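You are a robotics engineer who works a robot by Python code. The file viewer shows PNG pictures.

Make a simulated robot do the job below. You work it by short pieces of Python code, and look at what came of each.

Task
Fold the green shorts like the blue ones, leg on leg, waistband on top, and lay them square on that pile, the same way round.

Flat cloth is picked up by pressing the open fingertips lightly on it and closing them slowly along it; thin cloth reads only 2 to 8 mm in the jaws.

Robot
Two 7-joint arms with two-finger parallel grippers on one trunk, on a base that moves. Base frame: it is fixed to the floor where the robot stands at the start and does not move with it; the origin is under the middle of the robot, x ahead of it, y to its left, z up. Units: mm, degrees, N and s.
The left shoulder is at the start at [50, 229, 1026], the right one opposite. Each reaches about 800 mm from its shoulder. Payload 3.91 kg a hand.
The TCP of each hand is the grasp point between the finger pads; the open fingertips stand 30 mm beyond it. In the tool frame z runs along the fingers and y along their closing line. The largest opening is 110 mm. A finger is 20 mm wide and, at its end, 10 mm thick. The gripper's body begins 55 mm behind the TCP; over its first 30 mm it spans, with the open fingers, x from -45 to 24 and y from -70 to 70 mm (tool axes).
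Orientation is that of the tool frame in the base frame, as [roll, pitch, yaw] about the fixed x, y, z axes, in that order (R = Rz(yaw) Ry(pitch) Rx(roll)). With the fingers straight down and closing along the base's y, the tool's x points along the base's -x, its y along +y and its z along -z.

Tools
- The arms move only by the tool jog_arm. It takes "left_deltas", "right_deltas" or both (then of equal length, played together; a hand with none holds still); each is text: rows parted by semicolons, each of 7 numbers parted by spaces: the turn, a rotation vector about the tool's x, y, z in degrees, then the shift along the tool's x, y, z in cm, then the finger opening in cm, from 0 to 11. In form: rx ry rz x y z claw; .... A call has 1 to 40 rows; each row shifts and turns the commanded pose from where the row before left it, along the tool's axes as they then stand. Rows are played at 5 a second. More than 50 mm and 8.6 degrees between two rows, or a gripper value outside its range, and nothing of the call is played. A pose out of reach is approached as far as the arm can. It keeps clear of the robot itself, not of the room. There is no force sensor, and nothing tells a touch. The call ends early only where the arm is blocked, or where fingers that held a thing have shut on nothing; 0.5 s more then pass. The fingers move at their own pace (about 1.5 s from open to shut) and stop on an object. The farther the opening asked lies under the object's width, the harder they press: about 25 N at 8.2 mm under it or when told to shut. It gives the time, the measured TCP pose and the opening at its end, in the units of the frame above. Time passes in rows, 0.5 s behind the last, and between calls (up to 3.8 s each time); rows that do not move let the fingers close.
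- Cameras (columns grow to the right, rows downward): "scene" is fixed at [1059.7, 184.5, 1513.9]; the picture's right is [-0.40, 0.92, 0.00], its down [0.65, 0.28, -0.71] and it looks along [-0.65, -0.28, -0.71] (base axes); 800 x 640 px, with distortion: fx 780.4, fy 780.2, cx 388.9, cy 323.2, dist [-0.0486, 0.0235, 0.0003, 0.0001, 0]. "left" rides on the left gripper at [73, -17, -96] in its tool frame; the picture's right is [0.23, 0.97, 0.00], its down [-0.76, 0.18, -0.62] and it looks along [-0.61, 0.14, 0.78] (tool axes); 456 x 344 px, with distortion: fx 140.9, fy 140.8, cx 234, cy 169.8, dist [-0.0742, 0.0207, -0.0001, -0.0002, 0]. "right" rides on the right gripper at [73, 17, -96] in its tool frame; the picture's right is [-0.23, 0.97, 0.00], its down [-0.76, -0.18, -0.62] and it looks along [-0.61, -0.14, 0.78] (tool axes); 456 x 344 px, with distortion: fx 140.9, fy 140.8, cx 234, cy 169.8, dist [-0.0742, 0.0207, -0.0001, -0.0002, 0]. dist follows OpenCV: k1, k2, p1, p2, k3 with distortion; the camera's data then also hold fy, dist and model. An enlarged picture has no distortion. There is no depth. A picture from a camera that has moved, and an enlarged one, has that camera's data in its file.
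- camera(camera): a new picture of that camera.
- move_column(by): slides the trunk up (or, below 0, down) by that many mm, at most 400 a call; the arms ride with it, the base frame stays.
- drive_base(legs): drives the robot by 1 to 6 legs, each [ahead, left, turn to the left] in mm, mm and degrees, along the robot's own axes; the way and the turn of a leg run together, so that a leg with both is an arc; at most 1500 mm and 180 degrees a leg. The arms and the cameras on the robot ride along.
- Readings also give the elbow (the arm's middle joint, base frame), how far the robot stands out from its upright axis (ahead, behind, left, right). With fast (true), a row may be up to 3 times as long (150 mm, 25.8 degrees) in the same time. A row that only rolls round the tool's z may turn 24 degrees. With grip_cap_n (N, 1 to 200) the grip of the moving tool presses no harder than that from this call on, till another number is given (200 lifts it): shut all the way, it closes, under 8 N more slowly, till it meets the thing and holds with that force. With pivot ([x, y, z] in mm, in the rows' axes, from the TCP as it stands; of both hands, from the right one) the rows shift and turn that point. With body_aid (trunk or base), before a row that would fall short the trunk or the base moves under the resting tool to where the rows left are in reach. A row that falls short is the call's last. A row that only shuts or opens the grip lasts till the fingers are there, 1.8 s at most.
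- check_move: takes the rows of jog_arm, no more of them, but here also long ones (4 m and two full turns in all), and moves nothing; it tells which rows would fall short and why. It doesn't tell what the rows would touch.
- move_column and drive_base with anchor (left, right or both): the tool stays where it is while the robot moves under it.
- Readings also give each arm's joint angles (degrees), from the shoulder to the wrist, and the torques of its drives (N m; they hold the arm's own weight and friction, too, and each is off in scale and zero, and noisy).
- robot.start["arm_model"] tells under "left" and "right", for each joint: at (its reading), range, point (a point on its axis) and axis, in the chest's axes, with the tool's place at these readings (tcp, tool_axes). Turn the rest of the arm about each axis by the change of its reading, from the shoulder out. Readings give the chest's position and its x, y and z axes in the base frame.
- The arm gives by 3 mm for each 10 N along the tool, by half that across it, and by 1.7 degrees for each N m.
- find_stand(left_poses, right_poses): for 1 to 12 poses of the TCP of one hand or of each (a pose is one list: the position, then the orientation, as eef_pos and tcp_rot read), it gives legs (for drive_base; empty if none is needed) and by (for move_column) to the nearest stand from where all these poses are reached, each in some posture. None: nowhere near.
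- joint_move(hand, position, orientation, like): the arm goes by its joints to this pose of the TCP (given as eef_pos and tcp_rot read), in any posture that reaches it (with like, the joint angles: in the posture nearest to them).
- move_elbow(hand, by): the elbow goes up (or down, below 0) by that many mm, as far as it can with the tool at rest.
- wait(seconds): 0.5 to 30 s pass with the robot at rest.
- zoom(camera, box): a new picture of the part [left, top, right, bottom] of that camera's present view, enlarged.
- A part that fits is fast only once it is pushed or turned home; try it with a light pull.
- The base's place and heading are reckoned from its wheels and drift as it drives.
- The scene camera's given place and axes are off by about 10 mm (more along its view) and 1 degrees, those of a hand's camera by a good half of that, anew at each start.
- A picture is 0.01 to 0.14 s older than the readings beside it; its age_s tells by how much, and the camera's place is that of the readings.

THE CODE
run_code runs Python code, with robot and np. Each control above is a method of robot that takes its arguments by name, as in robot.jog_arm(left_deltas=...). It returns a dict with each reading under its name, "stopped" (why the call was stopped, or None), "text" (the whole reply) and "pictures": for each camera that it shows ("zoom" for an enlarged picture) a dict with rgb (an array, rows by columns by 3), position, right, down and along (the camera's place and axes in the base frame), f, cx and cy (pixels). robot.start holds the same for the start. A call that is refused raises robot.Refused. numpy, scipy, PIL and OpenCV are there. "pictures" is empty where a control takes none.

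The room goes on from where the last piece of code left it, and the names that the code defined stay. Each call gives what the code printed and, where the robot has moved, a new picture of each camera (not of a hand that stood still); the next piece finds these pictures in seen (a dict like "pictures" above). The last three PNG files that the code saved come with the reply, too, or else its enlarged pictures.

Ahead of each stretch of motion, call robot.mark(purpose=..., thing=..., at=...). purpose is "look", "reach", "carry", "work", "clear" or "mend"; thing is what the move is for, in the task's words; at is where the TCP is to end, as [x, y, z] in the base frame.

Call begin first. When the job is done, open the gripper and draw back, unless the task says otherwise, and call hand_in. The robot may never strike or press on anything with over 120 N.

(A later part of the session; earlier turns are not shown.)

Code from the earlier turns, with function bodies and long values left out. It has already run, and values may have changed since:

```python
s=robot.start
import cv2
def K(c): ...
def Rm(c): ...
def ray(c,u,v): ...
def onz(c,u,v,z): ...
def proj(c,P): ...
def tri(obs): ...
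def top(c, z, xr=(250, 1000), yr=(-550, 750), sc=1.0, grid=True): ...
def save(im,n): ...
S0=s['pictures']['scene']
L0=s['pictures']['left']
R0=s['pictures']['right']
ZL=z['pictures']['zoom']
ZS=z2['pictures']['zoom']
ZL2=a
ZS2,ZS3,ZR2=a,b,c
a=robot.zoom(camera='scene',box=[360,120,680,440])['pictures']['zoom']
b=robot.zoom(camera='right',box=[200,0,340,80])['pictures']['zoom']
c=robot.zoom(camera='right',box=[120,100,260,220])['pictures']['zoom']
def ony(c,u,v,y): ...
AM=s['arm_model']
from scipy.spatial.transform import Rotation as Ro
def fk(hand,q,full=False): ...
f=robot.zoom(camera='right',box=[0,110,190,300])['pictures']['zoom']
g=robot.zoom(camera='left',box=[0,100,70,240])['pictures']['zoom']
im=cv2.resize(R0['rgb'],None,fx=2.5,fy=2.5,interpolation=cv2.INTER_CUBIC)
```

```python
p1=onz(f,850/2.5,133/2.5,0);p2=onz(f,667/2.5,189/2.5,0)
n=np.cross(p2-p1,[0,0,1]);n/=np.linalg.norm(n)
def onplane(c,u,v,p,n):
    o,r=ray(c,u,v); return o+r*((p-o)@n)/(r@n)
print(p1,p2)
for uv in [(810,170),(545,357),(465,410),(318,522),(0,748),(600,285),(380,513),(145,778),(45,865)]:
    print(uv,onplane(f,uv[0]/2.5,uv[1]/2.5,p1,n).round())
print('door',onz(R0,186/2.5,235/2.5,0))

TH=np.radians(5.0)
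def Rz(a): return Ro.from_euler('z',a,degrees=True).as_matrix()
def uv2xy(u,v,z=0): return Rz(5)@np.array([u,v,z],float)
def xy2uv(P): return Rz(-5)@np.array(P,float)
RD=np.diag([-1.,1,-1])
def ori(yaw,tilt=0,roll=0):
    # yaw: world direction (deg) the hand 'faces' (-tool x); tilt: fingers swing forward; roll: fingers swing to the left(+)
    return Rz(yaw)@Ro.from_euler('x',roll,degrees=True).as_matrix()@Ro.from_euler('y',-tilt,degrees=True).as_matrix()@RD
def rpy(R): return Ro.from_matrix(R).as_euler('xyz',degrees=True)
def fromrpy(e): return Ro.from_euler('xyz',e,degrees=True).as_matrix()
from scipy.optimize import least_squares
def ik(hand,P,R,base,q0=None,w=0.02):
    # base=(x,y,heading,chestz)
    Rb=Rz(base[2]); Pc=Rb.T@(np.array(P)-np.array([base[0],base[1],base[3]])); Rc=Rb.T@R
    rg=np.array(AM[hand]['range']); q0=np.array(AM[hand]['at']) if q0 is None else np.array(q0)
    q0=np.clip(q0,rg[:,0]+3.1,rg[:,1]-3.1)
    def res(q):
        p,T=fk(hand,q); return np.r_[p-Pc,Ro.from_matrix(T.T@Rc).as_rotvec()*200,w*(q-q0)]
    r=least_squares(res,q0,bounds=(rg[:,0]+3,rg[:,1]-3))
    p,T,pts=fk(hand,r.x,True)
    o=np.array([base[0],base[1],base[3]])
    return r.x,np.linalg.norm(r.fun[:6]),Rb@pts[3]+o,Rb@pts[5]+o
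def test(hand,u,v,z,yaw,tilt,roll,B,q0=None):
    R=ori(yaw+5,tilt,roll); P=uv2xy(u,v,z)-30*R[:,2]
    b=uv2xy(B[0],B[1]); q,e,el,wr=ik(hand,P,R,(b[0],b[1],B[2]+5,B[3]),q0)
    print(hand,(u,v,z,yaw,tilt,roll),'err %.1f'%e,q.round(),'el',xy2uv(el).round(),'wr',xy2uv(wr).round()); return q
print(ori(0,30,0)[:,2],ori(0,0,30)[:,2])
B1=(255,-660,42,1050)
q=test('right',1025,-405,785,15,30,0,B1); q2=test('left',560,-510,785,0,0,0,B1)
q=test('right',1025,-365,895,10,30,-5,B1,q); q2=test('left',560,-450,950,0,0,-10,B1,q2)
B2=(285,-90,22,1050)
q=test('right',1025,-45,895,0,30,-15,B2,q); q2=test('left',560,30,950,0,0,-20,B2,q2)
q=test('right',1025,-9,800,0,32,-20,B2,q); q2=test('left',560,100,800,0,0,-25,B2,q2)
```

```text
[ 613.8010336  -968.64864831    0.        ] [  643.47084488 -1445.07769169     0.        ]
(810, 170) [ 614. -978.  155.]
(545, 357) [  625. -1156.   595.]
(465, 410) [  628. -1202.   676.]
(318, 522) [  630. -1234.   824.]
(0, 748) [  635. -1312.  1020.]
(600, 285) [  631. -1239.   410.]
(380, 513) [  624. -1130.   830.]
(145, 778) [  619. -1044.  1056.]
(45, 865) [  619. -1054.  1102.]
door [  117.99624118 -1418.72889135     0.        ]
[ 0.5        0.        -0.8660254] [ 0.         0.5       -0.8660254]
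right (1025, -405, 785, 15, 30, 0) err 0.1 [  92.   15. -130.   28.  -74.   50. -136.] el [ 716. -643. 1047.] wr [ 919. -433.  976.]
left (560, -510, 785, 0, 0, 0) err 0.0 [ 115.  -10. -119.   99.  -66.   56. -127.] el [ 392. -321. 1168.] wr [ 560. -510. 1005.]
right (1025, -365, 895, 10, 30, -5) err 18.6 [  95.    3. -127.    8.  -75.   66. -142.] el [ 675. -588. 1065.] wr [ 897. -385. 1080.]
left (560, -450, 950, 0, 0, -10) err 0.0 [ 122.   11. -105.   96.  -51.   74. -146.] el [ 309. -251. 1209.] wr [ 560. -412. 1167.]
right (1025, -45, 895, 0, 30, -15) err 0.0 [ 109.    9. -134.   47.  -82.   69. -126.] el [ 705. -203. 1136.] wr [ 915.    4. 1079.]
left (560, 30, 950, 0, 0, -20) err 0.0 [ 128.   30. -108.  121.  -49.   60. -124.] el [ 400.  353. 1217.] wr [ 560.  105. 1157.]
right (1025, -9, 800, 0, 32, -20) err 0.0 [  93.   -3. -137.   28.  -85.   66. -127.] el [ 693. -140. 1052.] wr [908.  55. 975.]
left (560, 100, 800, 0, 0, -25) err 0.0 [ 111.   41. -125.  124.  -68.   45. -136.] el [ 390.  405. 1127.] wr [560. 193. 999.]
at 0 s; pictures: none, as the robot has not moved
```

```python
from scipy.spatial.transform import Slerp
from scipy.interpolate import CubicSpline, PchipInterpolator
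ST={'last':s}
def pose(h,r=None):
    r=r or ST['last']; return np.array(r[h+'_eef_pos'],float),fromrpy(r[h+'_tcp_rot'])
def basepose(r=None):
    r=r or ST['last']; b=r['robot x, y, heading']; return b
def path(start,wps,n,ease=True,ts=None):
    # start=(P,R,o); wps list of (P,R,o); n rows; smooth spline
    L=[start]+list(wps)
    if ts is None:
        d=[0]+[max(np.linalg.norm(L[i+1][0]-L[i][0]),5.0*np.degrees(Ro.from_matrix(L[i][1].T@L[i+1][1]).magnitude()),1) for i in range(len(L)-1)]
        ts=np.cumsum(d)/sum(d)
    t=np.linspace(0,1,n+1)[1:]
    if ease: t=0.5*t+0.5*(3*t*t-2*t**3)
    t=np.clip(t,0,1)
    P=PchipInterpolator(ts,np.array([l[0] for l in L]))(t)
    Rr=Slerp(ts,Ro.from_matrix([l[1] for l in L]))(t).as_matrix()
    o=np.interp(t,ts,[l[2] for l in L])
    return [(P[i],Rr[i],o[i]) for i in range(n)]
def rows(start,pts):
    P,R=start[0],start[1]; out=[]
    for p,r,o in pts:
        t=R.T@(p-P)/10; w=np.degrees(Ro.from_matrix(R.T@r).as_rotvec())
        out.append(' '.join('%.3f'%x for x in [*w,*t,min(11,max(0,o/10))])); P,R=p,r
    return '; '.join(out)
def maxstep(start,pts):
    L=[start]+pts
    return max(np.linalg.norm(L[i+1][0]-L[i][0]) for i in range(len(pts))),max(np.degrees(Ro.from_matrix(L[i][1].T@L[i+1][1]).magnitude()) for i in range(len(pts)))
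def tip(u,v,z,yaw,tilt,roll,o):
    R=ori(yaw+5,tilt,roll); return (uv2xy(u,v,z)-30*R[:,2],R,o)
def rel(p,B):
    # pose p meant for stand B=(u,v,phi): the same robot-relative pose at the present stand
    b=uv2xy(B[0],B[1]); cb=basepose(); M=Rz(cb[2]-(B[2]+5))
    return (M@(p[0]-b)+np.array([cb[0],cb[1],0]),M@p[1],p[2])
def show(r):
    ST['last']=r
    print('t',r['time_s'],'stopped',r['stopped'],'base',r['robot x, y, heading'],'chest',r['chest position'],'out',r['stands out'])
    for h in ('left','right'):
        P,R=pose(h,r); print(h,'tip uv',xy2uv(P+30*R[:,2]).round(1),'rot',r[h+'_tcp_rot'],'open',r[h+'_opening'],'q',r[h+'_joint angles'],'tq',r[h+'_joint torques'],'el',xy2uv(r[h+'_elbow']).round())
B1=(255,-670,42)
sl=(*pose('left'),110); sr=(*pose('right'),110)
hr=rel(tip(985,-425,900,15,35,0,60),B1); hl=rel(tip(560,-510,920,0,0,0,60),B1)
gr=rel(tip(1025,-405,783,15,32,0,60),B1); gl=rel(tip(560,-510,783,0,0,0,60),B1)
pr=path(sr,[hr],16); pl=path(sl,[hl],16)
print(hr[0],hl[0],maxstep(sr,pr),maxstep(sl,pl))
r=robot.check_move(left_deltas=rows(sl,pl+path(hl,[gl],6)),right_deltas=rows(sr,pr+path(hr,[gr],6)))
print(r['text']); print(r.keys())
```

```text
[ 689.47873292 -301.38865607  924.57456133] [332.47089053 -87.36398423 950.        ] (np.float64(33.64777966639882), np.float64(3.4485070943705716)) (np.float64(27.45373021504966), np.float64(3.2710267638083996))
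every row is in reach
dict_keys(['stopped', 'text', 'every row is in reach', 'pictures'])
at 0 s; pictures: scene
```

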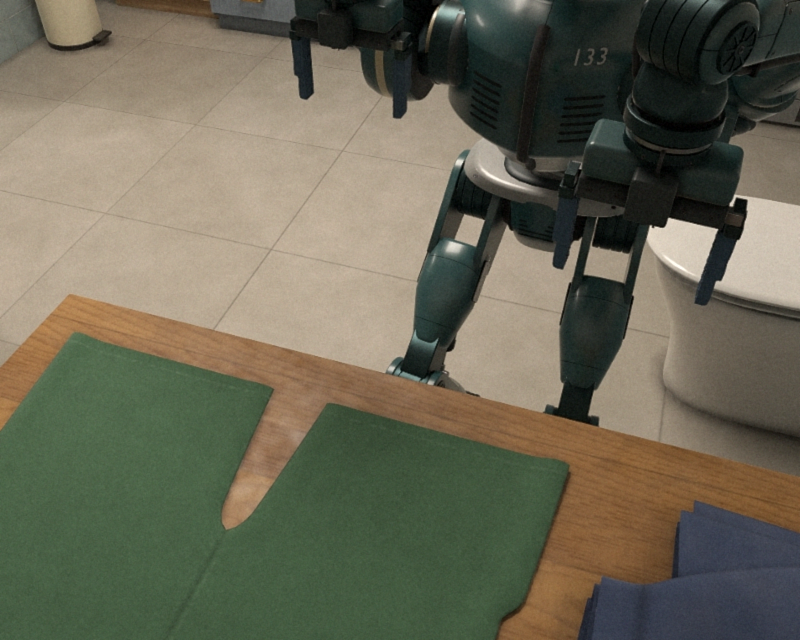

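```python
hr=rel(tip(985,-425,950,15,35,0,60),B1); hl=rel(tip(560,-510,930,0,0,0,60),B1)
pr=path(sr,[hr],15); pl=path(sl,[hl],15)
robot.mark(purpose='reach',thing='green shorts, right edge at waistband and hem',at=hr[0].round().tolist())
r=robot.jog_arm(left_deltas=rows(sl,pl),right_deltas=rows(sr,pr)); show(r)
print(hr[0],rpy(hr[1]),r['right_eef_pos'],hl[0],rpy(hl[1]),r['left_eef_pos'])
def topuv(c,z,ur=(400,1200),vr=(-650,700),sc=1.0,grid=True,step=50):
    c=dict(c); M=Rz(-5)
    for k in ('position','right','down','along'): c[k]=M@np.array(c[k],float)
    return top(c,z,ur,vr,sc,grid)
R1=robot.camera(camera='right')['pictures']['right']
save(topuv(R1,787,sc=.8),'a.png')
```

```text
t 3.9 stopped None base [-1.1, -1.6, -0.1] chest [-0.0, -0.2, 1026.7] out [730.0, 300.0, 300.0, 430.0]
left tip uv [ 323.5 -116.5  930.2] rot [-179.8, 0.0, 137.7] open 58.9 q [132.6, -2.3, -108.3, 94.9, -46.4, 71.6, -139.8] tq [11.09, 4.16, 4.18, -4.35, 0.0, -0.02, 0.05] el [ 298.  173. 1231.]
right tip uv [ 674.5 -369.5  949.2] rot [-179.6, 34.9, 153.1] open 58.9 q [115.3, 27.2, -121.7, 58.1, -90.2, 65.9, -122.0] tq [10.41, -1.82, 3.84, -3.25, -0.22, -0.22, -0.08] el [ 279. -382. 1138.]
[ 689.47873292 -301.38865607  974.57456133] [180.   35.  152.9] [688.9, -301.4, 973.8] [332.47089053 -87.36398423 960.        ] [180.    0.  137.9] [332.5, -87.8, 960.2]
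at 4 s; pictures: scene, right, left, a.png
```

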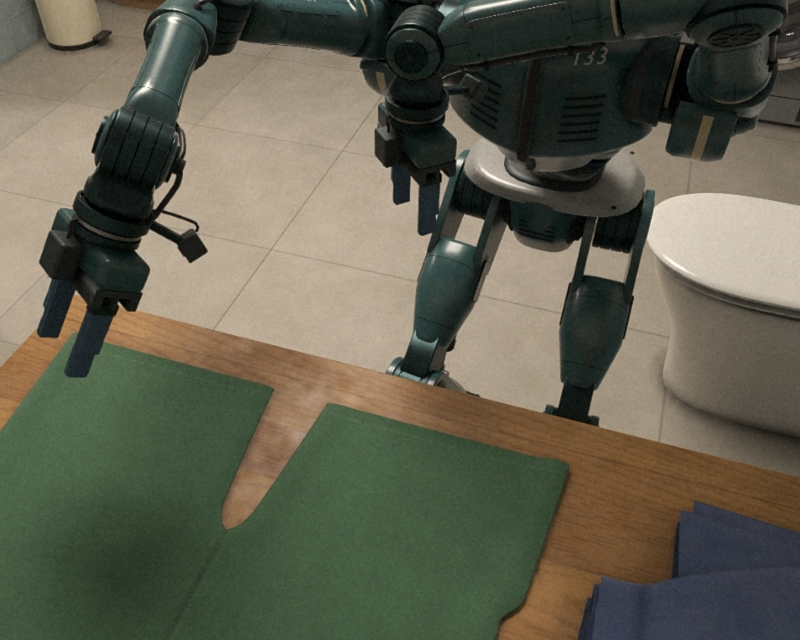

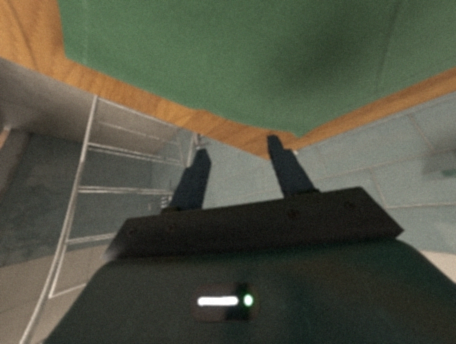

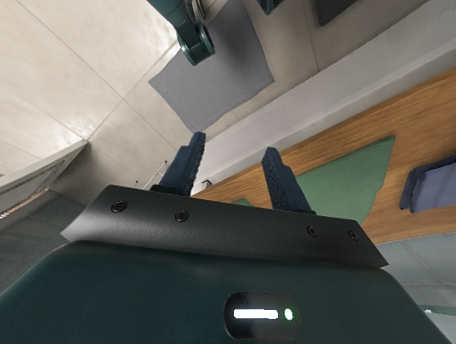

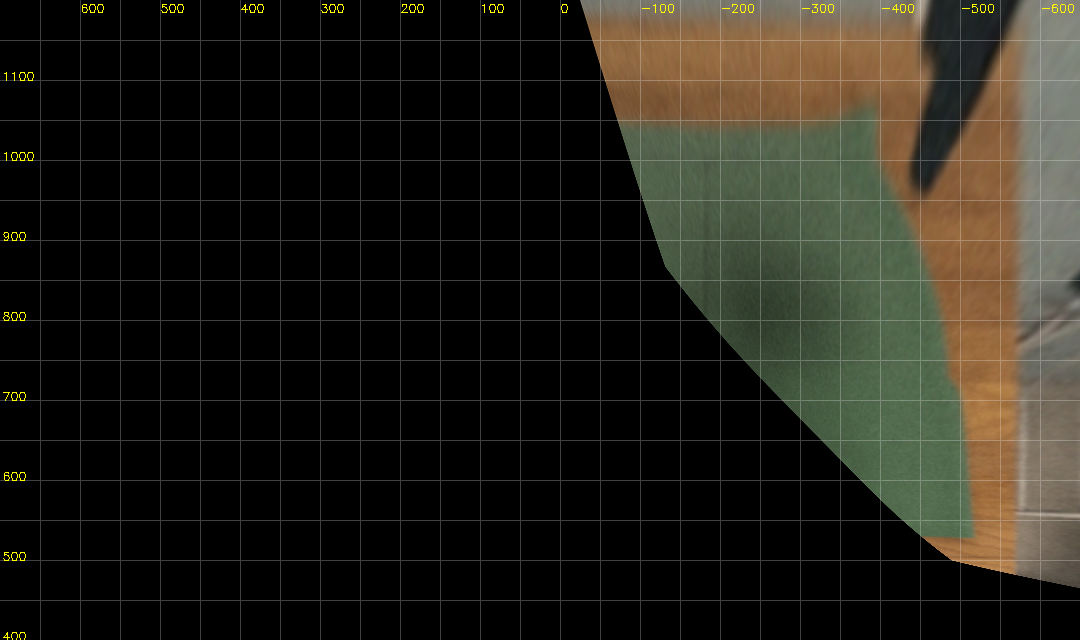

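```python
S1=seen['scene'];L1=seen['left'];R1=seen['right']
za=robot.zoom(camera='right',box=[220,70,400,190])['pictures']['zoom']
zb=robot.zoom(camera='scene',box=[20,260,180,400])['pictures']['zoom']
zc=robot.zoom(camera='scene',box=[350,130,490,250])['pictures']['zoom']
def fingertips(h,r=None):
    r=r or ST['last'];P,R=pose(h,r);o=r[h+'_opening']
    return [P+30*R[:,2]+sg*(o/2+5)*R[:,1] for sg in (-1,1)]
def draw(c,pts,name,sc=1,col=(255,0,0)):
    im=np.ascontiguousarray(cv2.resize(c['rgb'],None,fx=sc,fy=sc,interpolation=cv2.INTER_CUBIC))
    for u,v in proj(c,np.array(pts)): cv2.circle(im,(int(round((u+.5)*sc-.5)),int(round((v+.5)*sc-.5))),3,col,1)
    save(im,name)
draw(za,fingertips('right'),'a.png',2);draw(zb,fingertips('right'),'b.png');draw(zc,fingertips('left'),'c.png')
print(proj(zb,np.array(fingertips('right'))),proj(zc,np.array(fingertips('left'))))
```

```text
[[230.85951189 343.32235628]
 [361.54904983 524.29536289]] [[350.92297081 375.05645924]
 [480.24539854 540.26604577]]
at 4 s; pictures: a.png, b.png, c.png
```

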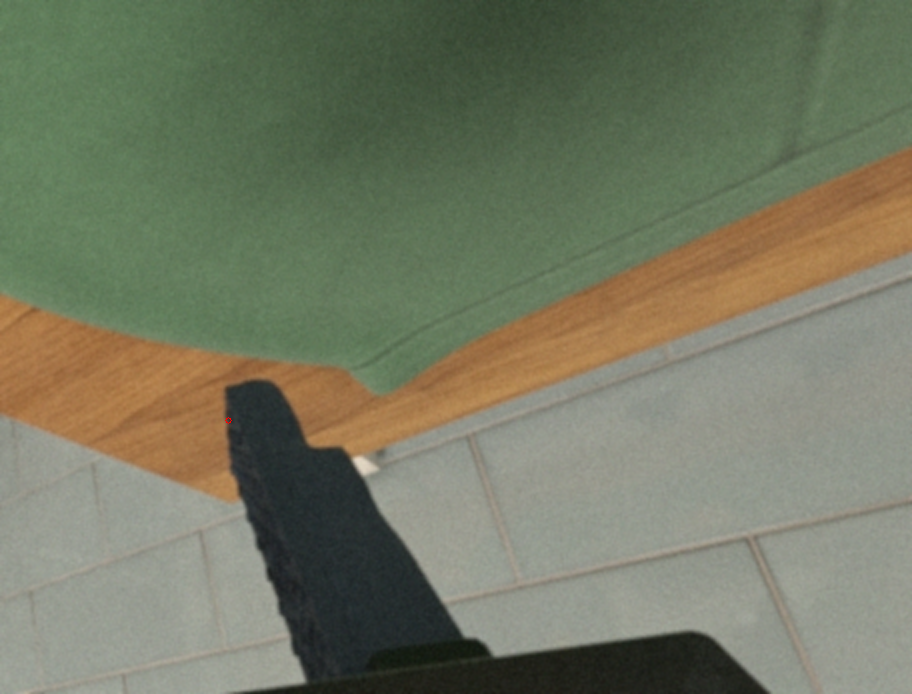

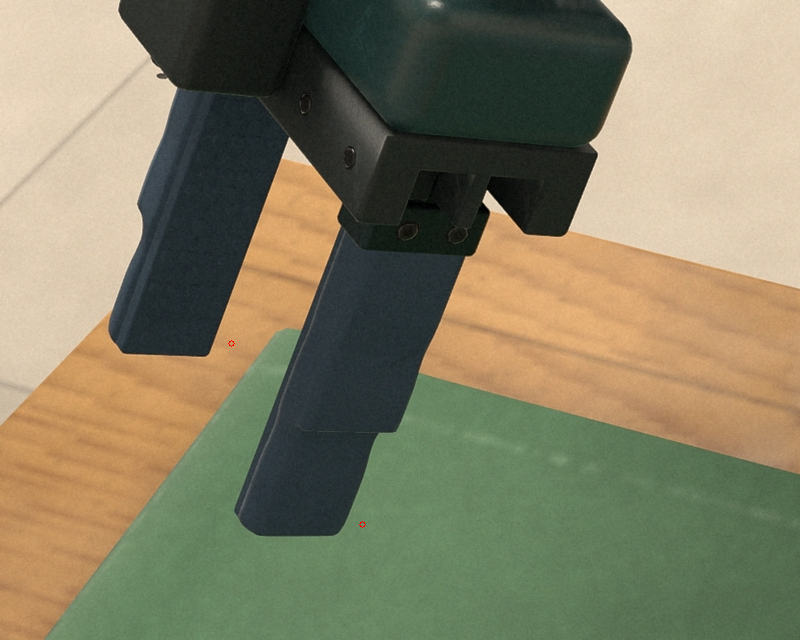

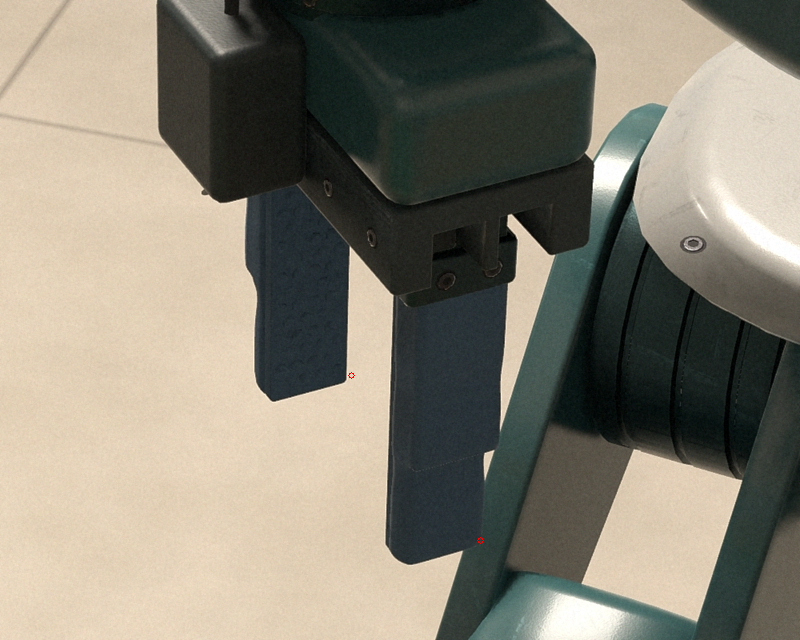

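```python
zd=robot.zoom(camera='right',box=[20,10,140,100])['pictures']['zoom']
ze=robot.zoom(camera='left',box=[340,110,456,225])['pictures']['zoom']
zf=robot.zoom(camera='left',box=[160,120,310,230])['pictures']['zoom']
zg=robot.zoom(camera='right',box=[170,110,320,220])['pictures']['zoom']
def up(c,n,sc=2): save(cv2.resize(c['rgb'],None,fx=sc,fy=sc,interpolation=cv2.INTER_CUBIC),n)
up(zd,'a.png');up(ze,'b.png')
save(np.vstack([cv2.resize(x['rgb'],None,fx=2,fy=2,interpolation=cv2.INTER_CUBIC) for x in (zf,zg)]),'c.png')
print(zf['rgb'].shape,zg['rgb'].shape)
```

```text
(347, 456, 3) (347, 456, 3)
at 4 s; pictures: a.png, b.png, c.png
```

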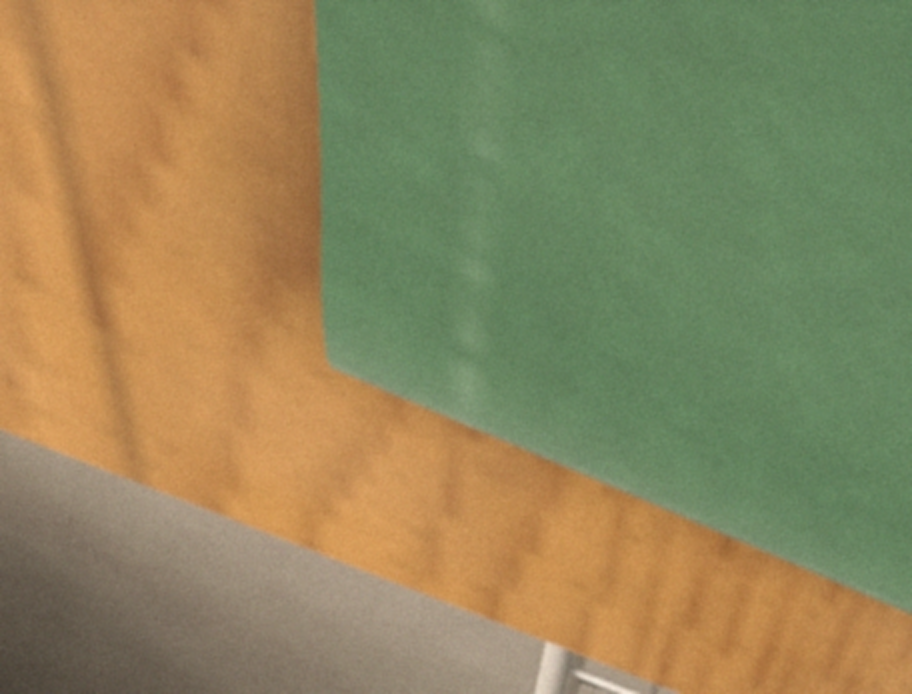

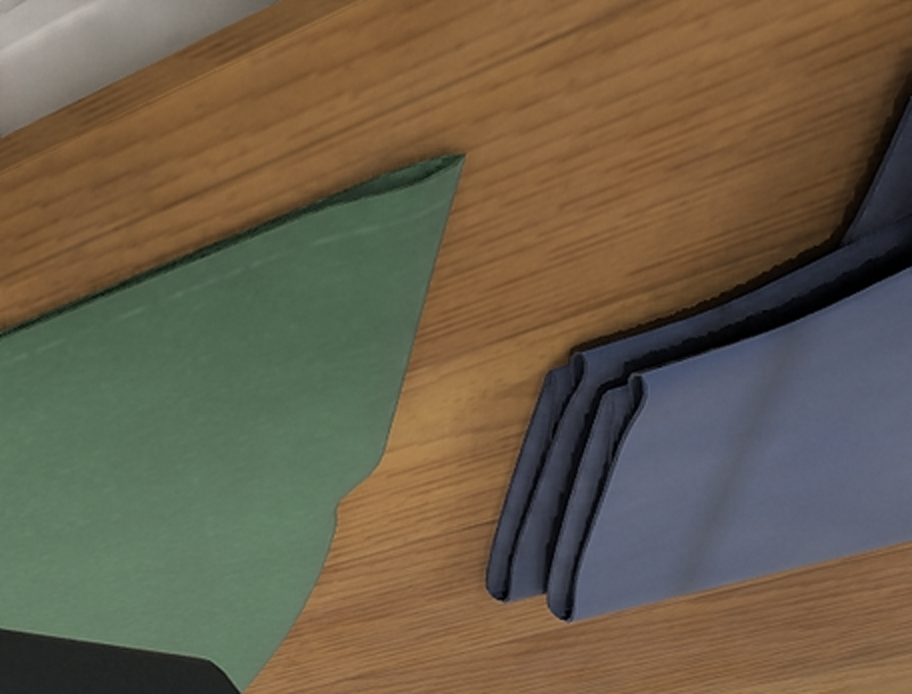

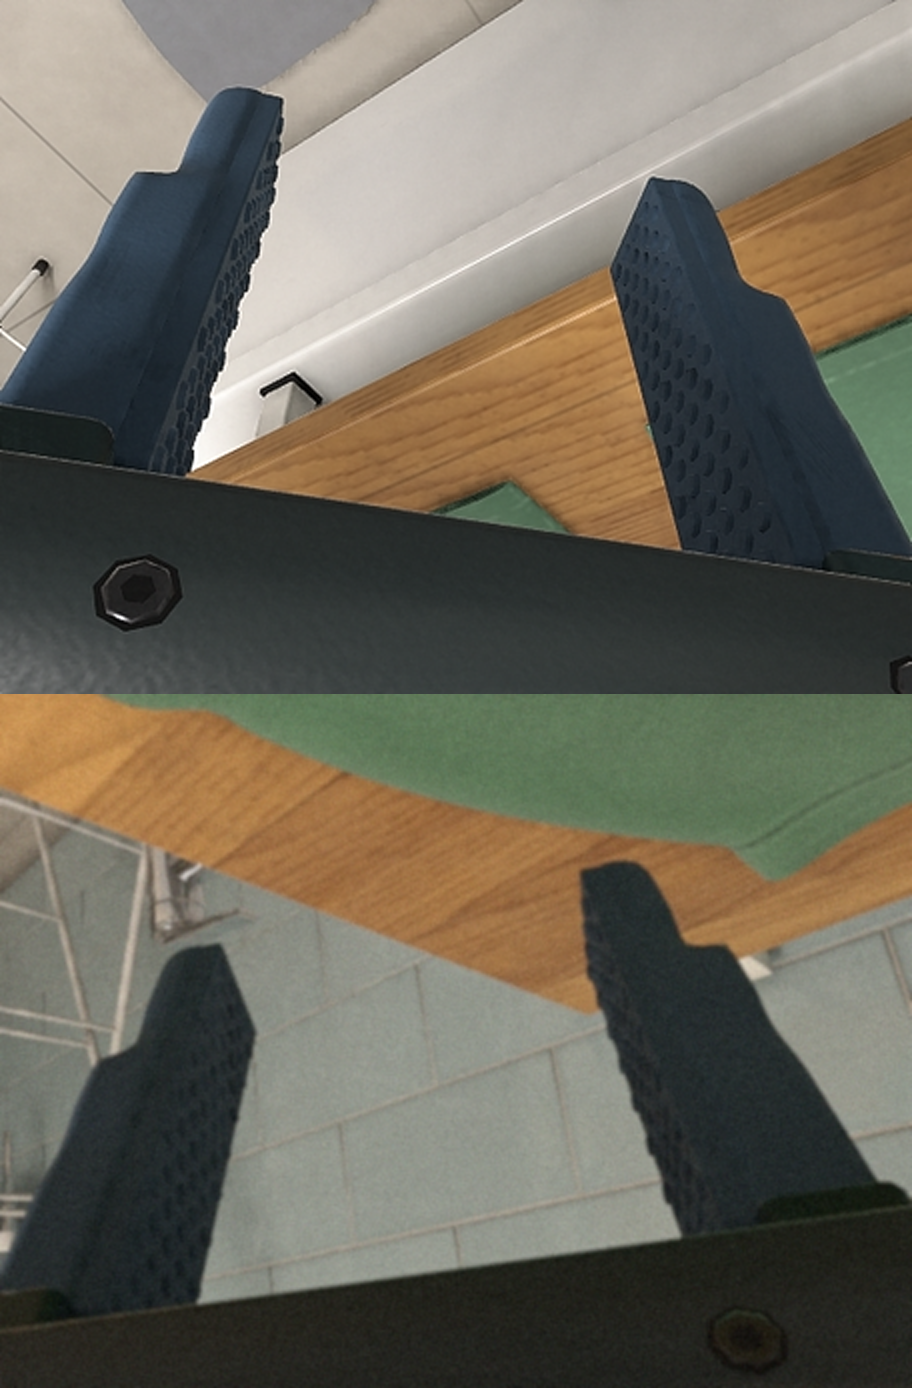

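```python
CAL={'scene':np.zeros(6),'left':np.zeros(6),'right':np.zeros(6)}
def corr(c,name,cal=None,off=None):
    x=(CAL if cal is None else cal)[name]
    c=dict(c); Rc=Rm(c)  # rows right,down,along
    # orthonormalise
    U,_,Vt=np.linalg.svd(Rc); Rc=U@Vt
    c['position']=np.array(c['position'],float)+Rc.T@x[:3]+(0 if off is None else off)
    Rn=Ro.from_rotvec(np.radians(x[3:])).as_matrix().T@Rc
    c['right'],c['down'],c['along']=Rn; return c
r0=s; r1=ST['last']
h2=lambda u,v,k=2:((u+.5)/k-.5,(v+.5)/k-.5)
OBS=[('HLo',ZS2,'scene',None,(487,106)),('HLo',ZL,'left','l0',(80,58)),('HLo',ZL2,'left','l0',(436,142)),('HLo',ze,'left','l1',h2(465,155)),
('HRo',ZS3,'scene',None,(181,121)),('HRo',zd,'right','r1',h2(329,362)),
('HRi',ZS3,'scene',None,(640,247)),('HRi',ZL2,'left','l0',(153,91)),('HRi',zf,'left','l1',h2(508,482)),('HRi',c,'right','r0',(404,215)),
('HLi',ZS3,'scene',None,(761,280)),('HLi',ZL2,'left','l0',(214,102)),
('Cr',ZS3,'scene',None,(531,567)),('Cr',g,'left','l0',h2(1018,298,2.5)),
('B1',ZS,'scene',None,(190,426)),('B1',ZL,'left','l0',(101,171)),('B1',ze,'left','l1',h2(641,374)),
('B2',ZS,'scene',None,(470,196)),('B2',ZL,'left','l0',(191,91)),('B3',ZS,'scene',None,(430,226)),('B3',ZL,'left','l0',(175,107)),
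('B4',ZL,'left','l0',(83,277)),('B4',ze,'left','l1',h2(572,620))]
def tp(h,r,x,sg):
    P,R=pose(h,r); return P+R@np.array([x,sg*r[h+'_opening']/2,30])
FO=[(tp('left',r1,10,-1),'l1',zf,'left','l1',h2(282,97)),(tp('left',r1,10,1),'l1',zf,'left','l1',h2(652,178)),(tp('left',r1,-10,1),'l1',zf,'left','l1',h2(611,270)),
(tp('right',r1,10,-1),'r1',zg,'right','r1',h2(218,945-694)),(tp('right',r1,-10,-1),'r1',zg,'right','r1',h2(256,1032-694)),(tp('right',r1,10,1),'r1',zg,'right','r1',h2(582,871-694)),
(tp('right',r1,-10,-1),'r1',zb,'scene',None,(123,353)),(tp('right',r1,10,-1),'r1',zb,'scene',None,(209,356)),
(tp('left',r1,-10,-1),'l1',zc,'scene',None,(273,401)),(tp('left',r1,10,-1),'l1',zc,'scene',None,(346,381))]
def BA(OBS,FO,verbose=True,osig={}):
    names=sorted({o[0] for o in OBS}); offs=sorted(({o[3] for o in OBS}|{o[1] for o in FO})-{None})
    X0=[tri([(o[1],*o[4]) for o in OBS if o[0]==n])[0] for n in names]
    def unpack(x):
        cal={'scene':x[:6],'left':x[6:12],'right':x[12:18]}
        of={k:x[18+3*i:21+3*i] for i,k in enumerate(offs)}; of[None]=np.zeros(3)
        b=18+3*len(offs); return cal,of,{n:x[b+3*i:b+3+3*i] for i,n in enumerate(names)}
    def res(x):
        cal,of,X=unpack(x); e=[]
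        for n,cc,cn,ok,uv in OBS:
            k=corr(cc,cn,cal,of[ok]); d=np.linalg.norm(X[n]-k['position']); e+=list((proj(k,X[n])[0]-uv)/k['f']*d/1.5)
        for P,pk,cc,cn,ok,uv in FO:
            k=corr(cc,cn,cal,of[ok]); d=np.linalg.norm(P-k['position']); e+=list((proj(k,P+of[pk])[0]-uv)/k['f']*d/0.7)
        e+=list(cal['scene']/[7,7,12,.7,.7,.7])+list(cal['left']/[4,4,6,.45,.45,.45])+list(cal['right']/[4,4,6,.45,.45,.45])
        for k in offs: e+=list(of[k]/np.array(osig.get(k,2.2)))
        return np.array(e)
    sol=least_squares(res,np.r_[np.zeros(18+3*len(offs)),np.ravel(X0)])
    cal,of,X=unpack(sol.x); C=np.linalg.inv(sol.jac.T@sol.jac); sd=unpack(np.sqrt(np.diag(C)))
    if verbose:
        print('cost',2*sol.cost,len(sol.fun)-len(sol.x),'max',np.abs(sol.fun).max())
        for k in cal: print(k,cal[k].round(2))
        for k in offs: print(k,of[k].round(1))
        for n in names: print(n,xy2uv(X[n]).round(1),sd[2][n].round(1))
    return cal,of,X
cal,of,LM=BA(OBS,FO); CAL.update(cal)
save(topuv(corr(S1,'scene'),788,sc=.8),'a.png');save(topuv(corr(R1,'right'),788,sc=.8),'b.png');save(topuv(corr(L0,'left'),788,sc=.8),'c.png')
```

```text
cost 40.086331917402276 39 max 2.050952955800492
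scene [ 3.03  7.75 15.04  0.46  0.39  0.52]
left [-2.75  0.32  7.34 -0.11  0.14  0.02]
right [-3.36 -1.99  5.68  0.05 -0.08 -0.11]
l0 [-1.   0.6  1.7]
l1 [ 2.5  0.  -2.2]
r0 [-0.3 -0.2 -0.3]
r1 [-1.1 -0.9  1.4]
B1 [665.9 172.5 817.5] [2.5 2.2 2.8]
B2 [552.4 252.9 814.2] [2.5 2.5 3.6]
B3 [570.8 239.9 817.3] [2.5 2.5 3.6]
B4 [863.8 175.3 816.7] [4.8 3.1 3.8]
Cr [ 721.7 -193.3  797.8] [2.2 2.3 2.9]
HLi [ 534.2 -155.9  796.6] [1.8 2.1 2.9]
HLo [539.3 126.5 800.5] [2.  1.9 2.7]
HRi [ 532.3 -225.5  796.1] [1.8 1.8 2.3]
HRo [ 532.6 -502.   805.6] [3.  5.  4.9]
at 4 s; pictures: a.png, b.png, c.png
```

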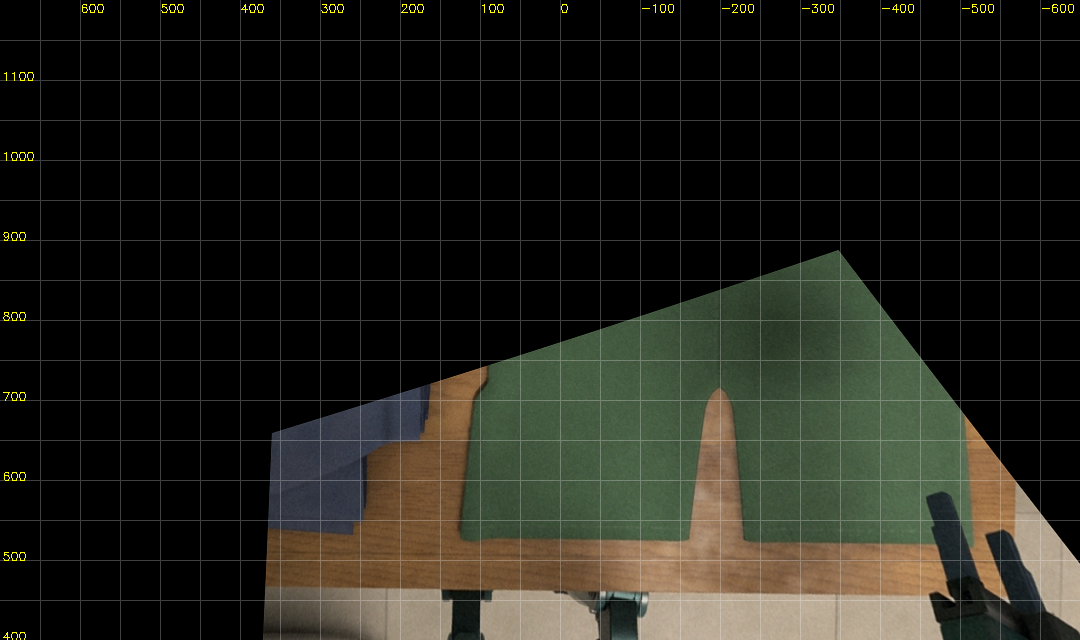

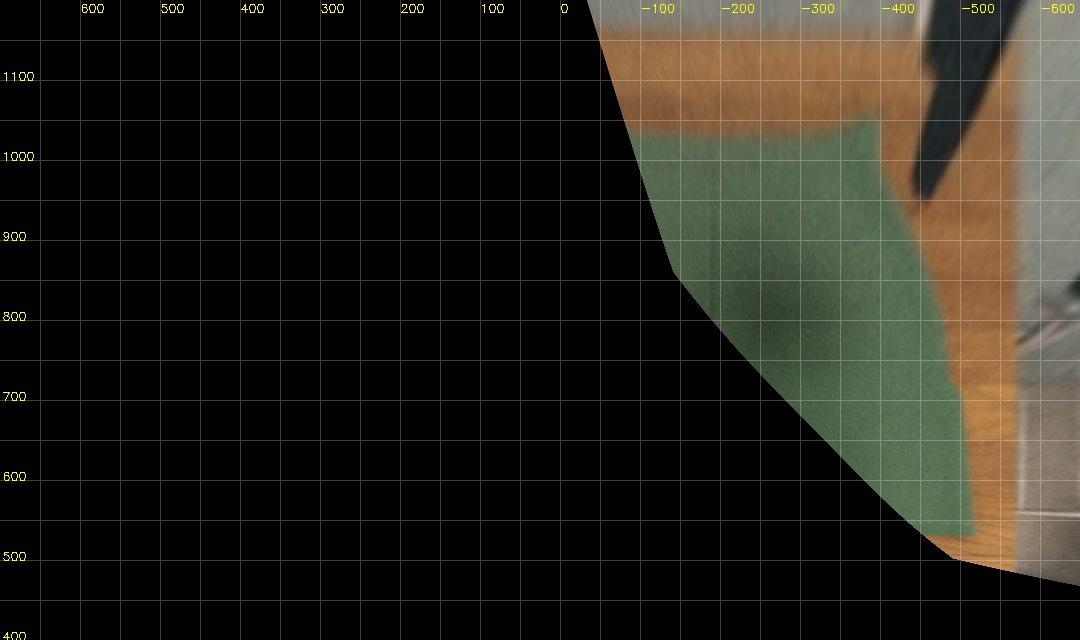

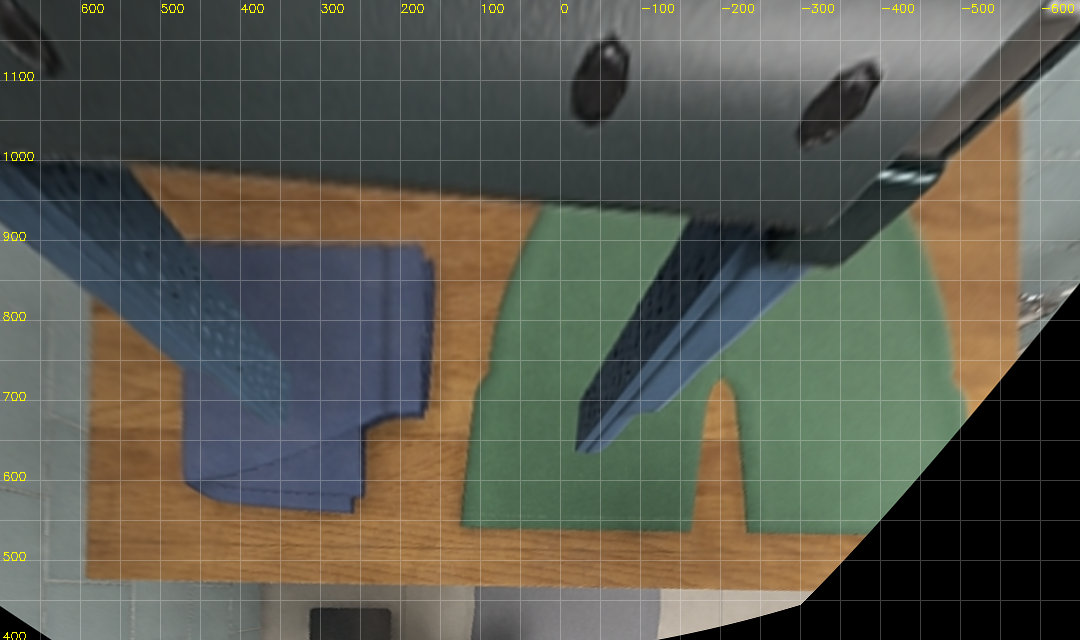

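```python
def leg(B):
    cb=basepose(); b=uv2xy(B[0],B[1]); th=B[2]+5-cb[2]
    d=Rz(-cb[2])@(b-np.array([cb[0],cb[1],0])); k=np.sinc(np.radians(th)/2/np.pi)
    d=Rz(-th/2)@d/k; return [round(float(d[0]),1),round(float(d[1]),1),round(float(th),1)]
B1=(245,-655,42); lg=leg(B1); print(lg)
robot.mark(purpose='reach',thing='green shorts, right edge at waistband and hem',at=uv2xy(960,-415,975).round().tolist())
r=robot.drive_base(legs=[lg]); show(r); print(uv2xy(*B1[:2]))
```

```text
[27.5, -717.9, 47.1]
t 10.6 stopped None base [300.5, -632.0, 47.6] chest [302.3, -631.2, 1026.7] out [730.0, 300.0, 300.0, 430.0]
left tip uv [ 550.8 -495.6  930.3] rot [-179.8, 0.0, -174.9] open 58.9 q [132.6, -2.3, -108.3, 94.9, -46.4, 71.6, -139.8] tq [10.35, 4.27, 4.21, -4.3, 0.02, -0.04, 0.0] el [ 322. -319. 1231.]
right tip uv [ 974.7 -408.4  948.9] rot [-179.6, 34.9, -159.5] open 58.9 q [115.3, 27.2, -121.7, 58.1, -90.1, 65.9, -122.1] tq [10.98, -1.41, 3.47, -2.82, -0.31, -0.18, -0.05] el [ 716. -708. 1138.]
[ 301.15471253 -631.15437028    0.        ]
at 11 s; pictures: scene, right, left
```

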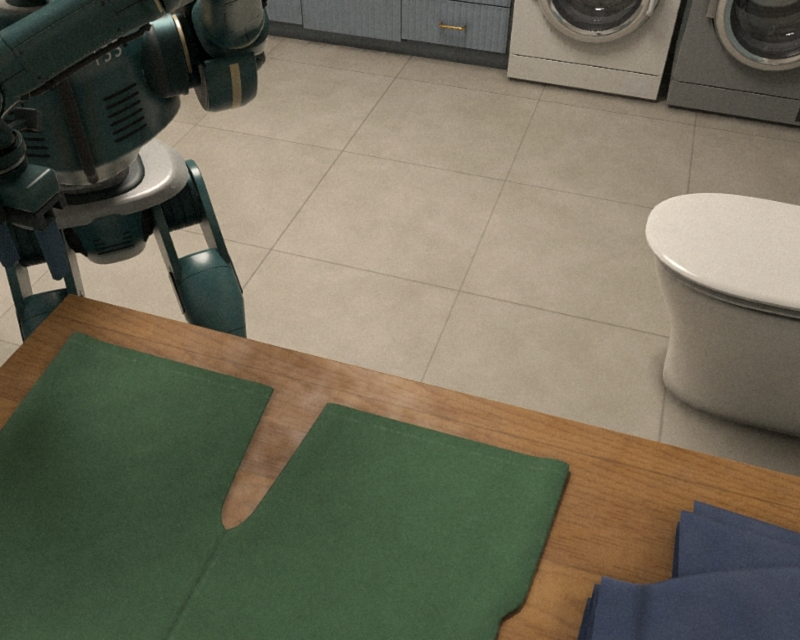

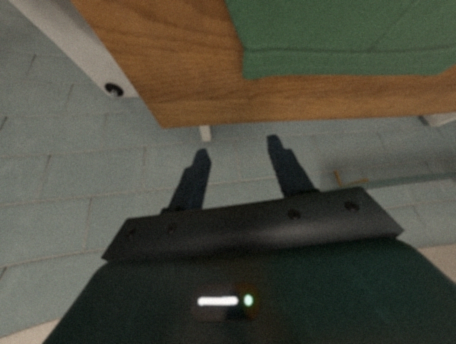

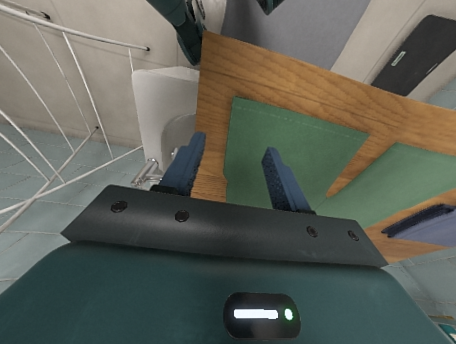

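```python
r2=ST['last']; S2=seen['scene'];L2=seen['left'];R2=seen['right']
zh=robot.zoom(camera='right',box=[140,0,330,145])['pictures']['zoom']
zi=robot.zoom(camera='left',box=[180,15,400,180])['pictures']['zoom']
zj=robot.zoom(camera='scene',box=[0,190,140,310])['pictures']['zoom']
save(np.vstack([cv2.resize(x['rgb'],None,fx=2,fy=2,interpolation=cv2.INTER_CUBIC) for x in (zh,zi)]),'a.png')
save(np.vstack([topuv(corr(R2,'right'),797,ur=(850,1200),vr=(-650,100),sc=1.4),topuv(corr(L2,'left'),797,ur=(420,800),vr=(-650,100),sc=1.4)]),'b.png')
draw(corr(zj,'scene'),[tp('left',r2,x,sg) for x in (-10,10) for sg in (-1,1)],'c.png')
```

```text
at 11 s; pictures: a.png, b.png, c.png
```

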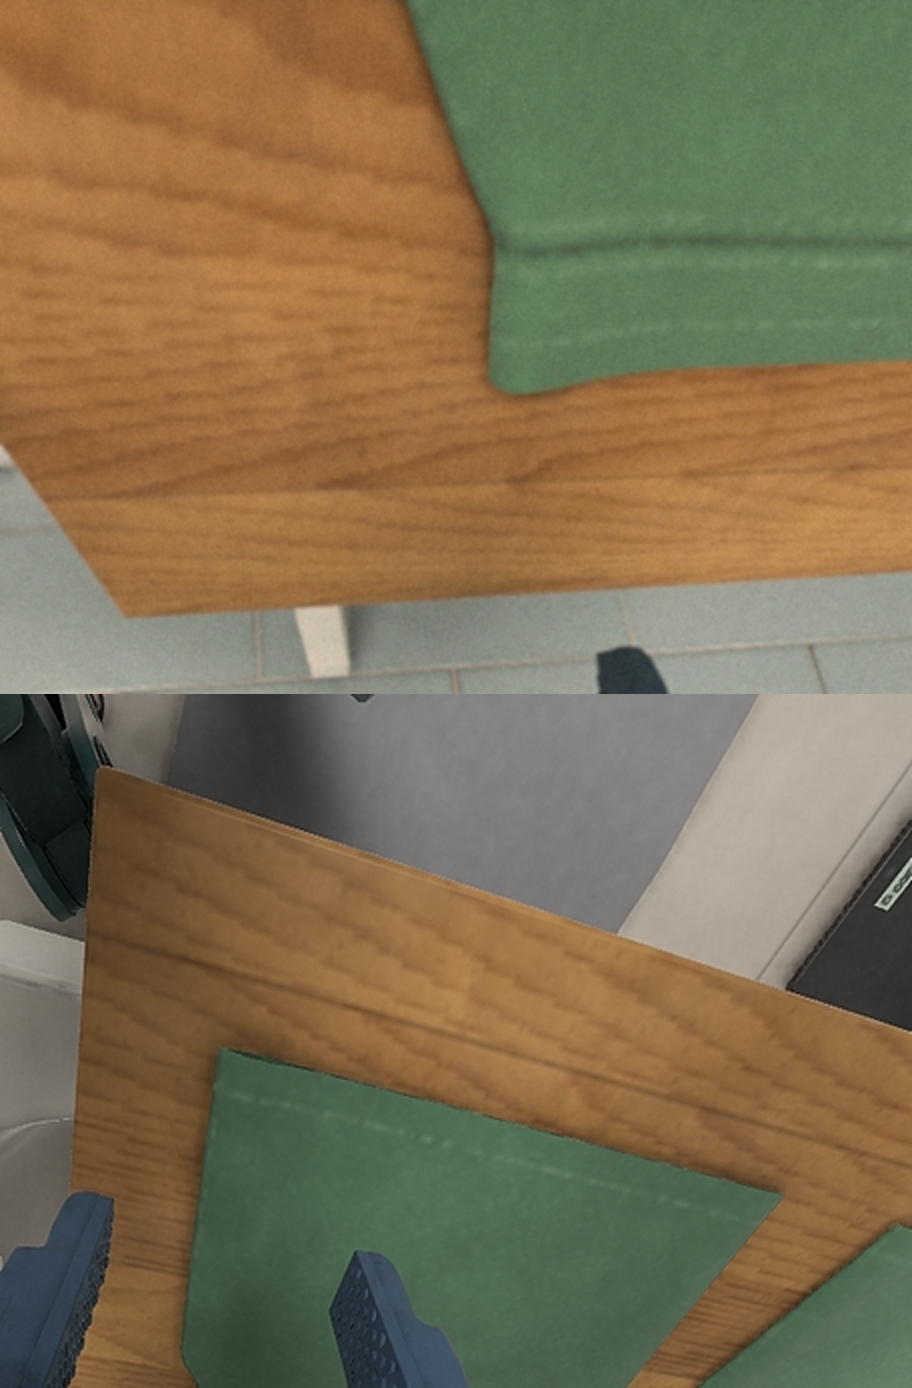

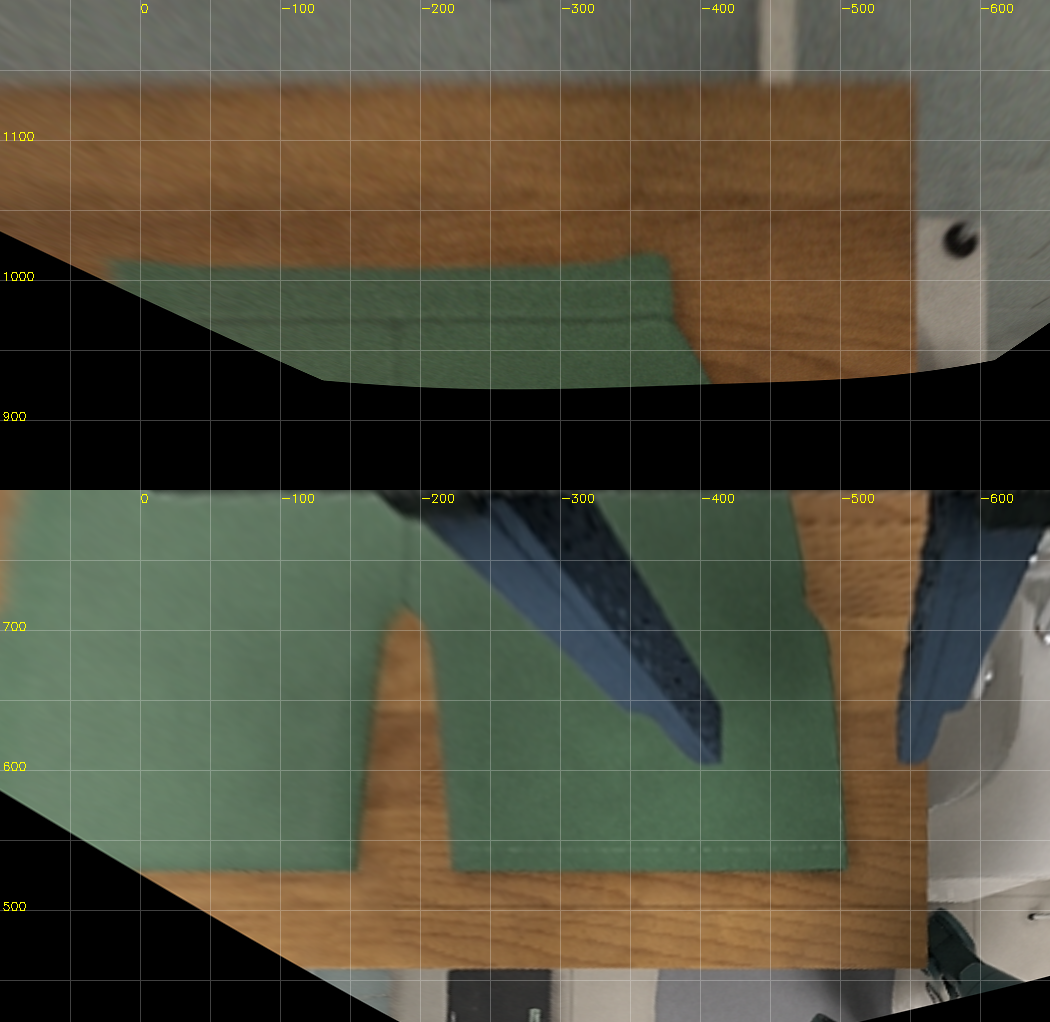

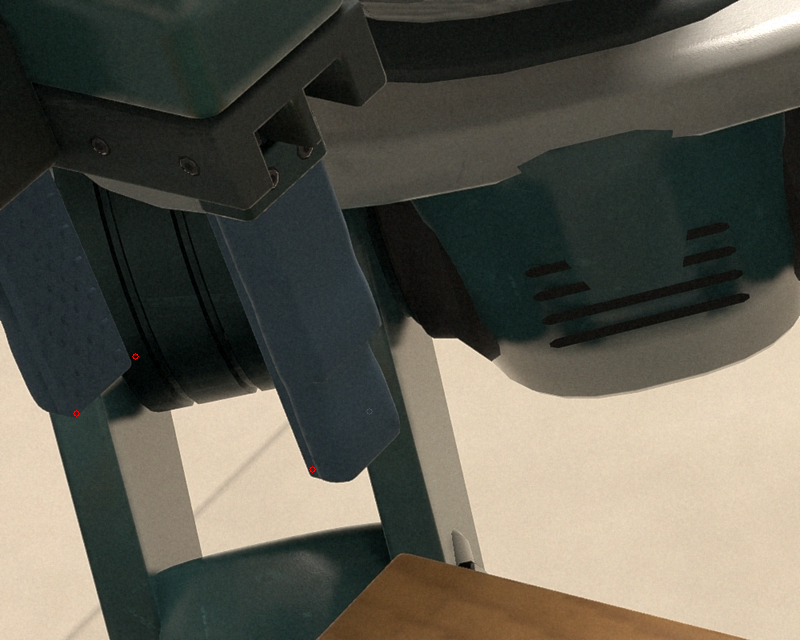

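```python
OBS+=[('TFR',zj,'scene',None,(399,552)),('TFR',zi,'left','l2',h2(98,767-694)),
('TBR',za,'right','r1',h2(229,502)),('TBR',zh,'right','r2',h2(127,617)),
('HRo',zi,'left','l2',h2(221,1049-694)),('HRi',zi,'left','l2',h2(782,1195-694)),('HLi',zi,'left','l2',h2(899,1224-694)),
('WS',za,'right','r1',h2(350,368)),('WS',zh,'right','r2',h2(495,245)),
('WC',za,'right','r1',h2(375,391)),('WC',zh,'right','r2',h2(494,388))]
FO+=[(tp('left',r2,-10,-1),'l2',zj,'scene',None,(73,416)),(tp('left',r2,10,-1),'l2',zj,'scene',None,(131,364))]
cal,of,LM=BA(OBS,FO,osig={'l2':[6,6,2.2],'r2':[6,6,2.2]}); CAL.update(cal)
L2c=corr(zi,'left');R2c=corr(zh,'right')
for z_ in (790,795,800):
    print(z_,'hem corner',xy2uv(onz(L2c,*h2(221,1049-694),z_)).round(1),'edge',xy2uv(onz(L2c,*h2(208,1150-694),z_)).round(1),'waist corner',xy2uv(onz(R2c,*h2(490,388),z_)).round(1),'seam',xy2uv(onz(R2c,*h2(495,245),z_)).round(1),'waist edge',xy2uv(onz(R2c,*h2(750,365),z_)).round(1))
```

```text
cost 74.14720242536248 53 max 2.244018560219114
scene [ 3.87 12.38 15.38  0.76  0.36  0.41]
left [-2.3   0.28  8.54 -0.    0.02  0.04]
right [-3.49 -1.16  4.52  0.31 -0.01 -0.22]
l0 [-1.5  0.8  1.6]
l1 [ 2.3  0.3 -1.5]
l2 [ 2.5  0.8 -0.8]
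r0 [ 0.2 -0.3  0.1]
r1 [-0.7 -0.5  0.1]
r2 [-5.3 -7.9  1.5]
B1 [665.7 172.  816.4] [2.4 2.2 2.6]
B2 [551.8 252.7 814. ] [2.4 2.5 3.5]
B3 [570.2 239.8 817. ] [2.4 2.4 3.4]
B4 [863.6 174.4 815.1] [4.7 3.  3.7]
Cr [ 720.9 -193.5  796.5] [2.1 2.1 2.6]
HLi [ 532.  -154.3  797.5] [1.6 1.7 2. ]
HLo [538.8 126.1 799.9] [2.  1.9 2.5]
HRi [ 531.3 -224.6  796.7] [1.6 1.7 1.9]
HRo [ 531.4 -503.4  802.9] [2.1 2.7 2.3]
TBR [1144.9 -566.2  790.8] [17.   7.4  8.9]
TFR [ 461.6 -559.9  794.6] [2.4 2.9 3.2]
WC [1002.6 -384.9  808.5] [9.2 3.1 5.7]
WS [ 962.7 -388.1  804.4] [8.2 3.  5.6]
790 hem corner [ 531.1 -503.5  790. ] edge [ 574.5 -499.8  790. ] waist corner [1022.2 -374.4  790. ] seam [ 975.5 -379.4  790. ] waist edge [1014.5 -273.2  790. ]
795 hem corner [ 530.2 -503.7  795. ] edge [ 572.7 -500.1  795. ] waist corner [1018.3 -375.7  795. ] seam [ 972.5 -380.6  795. ] waist edge [1010.7 -276.8  795. ]
800 hem corner [ 529.3 -503.9  800. ] edge [ 571.  -500.3  800. ] waist corner [1014.3 -376.9  800. ] seam [ 969.6 -381.7  800. ] waist edge [1006.9 -280.4  800. ]
at 11 s; pictures: none, as the robot has not moved
```

```python
CMD={'left':(*pose('left'),60),'right':(*pose('right'),60)}
def plan(L=None,R=None,n=8,ease=True,tsL=None,tsR=None,fromcmd=False):
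    kw={};end={}
    for h,w,ts in (('left',L,tsL),('right',R,tsR)):
        if w is None: continue
        st=CMD[h] if fromcmd else (*pose(h),CMD[h][2])
        pts=path(st,w,n,ease,ts); ms=maxstep(st,pts)
        assert ms[0]<49 and ms[1]<8.4,(h,ms)
        kw[h+'_deltas']=rows(st,pts); end[h]=pts[-1]
    return kw,end
def go(L=None,R=None,n=8,check=True,extra={},**k):
    kw,end=plan(L,R,n,**k)
    if check:
        t=robot.check_move(**kw)['text']
        if 'every row is in reach' not in t: print(t); return None
    r=robot.jog_arm(**kw,**extra); CMD.update(end); show(r)
    for h in end: print(h,'err',(pose(h)[0]-end[h][0]).round(1))
    return r
robot.mark(purpose='reach',thing='green shorts, right edge at waistband and hem',at=uv2xy(975,-365,820).round().tolist())
r=go(L=[tip(560,-482,840,0,0,0,60),tip(560,-482,808,0,0,0,60)],R=[tip(990,-364,850,15,35,0,60),tip(992,-361,815,15,35,0,60)],n=7)
r3=ST['last']
zk=robot.zoom(camera='right',box=[160,70,320,190])['pictures']['zoom']
zl=robot.zoom(camera='left',box=[160,70,320,190])['pictures']['zoom']
zm=robot.zoom(camera='scene',box=[0,280,160,410])['pictures']['zoom']
```

```text
t 12.5 stopped None base [300.6, -632.1, 47.6] chest [302.5, -631.6, 1026.5] out [780.0, 300.0, 300.0, 370.0]
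left tip uv [ 559.9 -482.6  807.4] rot [-179.7, 0.0, -175.0] open 58.9 q [121.6, -6.8, -119.2, 97.6, -57.3, 57.5, -136.2] tq [12.31, 3.27, 4.67, -2.95, 0.03, 0.0, 0.05] el [ 361. -314. 1179.]
right tip uv [ 992.  -361.2  815.4] rot [179.7, 34.8, -160.3] open 58.9 q [97.0, 16.6, -121.4, 39.4, -92.0, 54.9, -122.2] tq [12.19, 0.17, 2.46, -2.65, -0.26, -0.19, -0.05] el [ 709. -641. 1053.]
left err [-0.1 -0.4 -0.6]
right err [ 0.1 -0.2  0.4]
at 12 s; pictures: scene, right, left, 045_zoom.png, 046_zoom.png, 047_zoom.png
```

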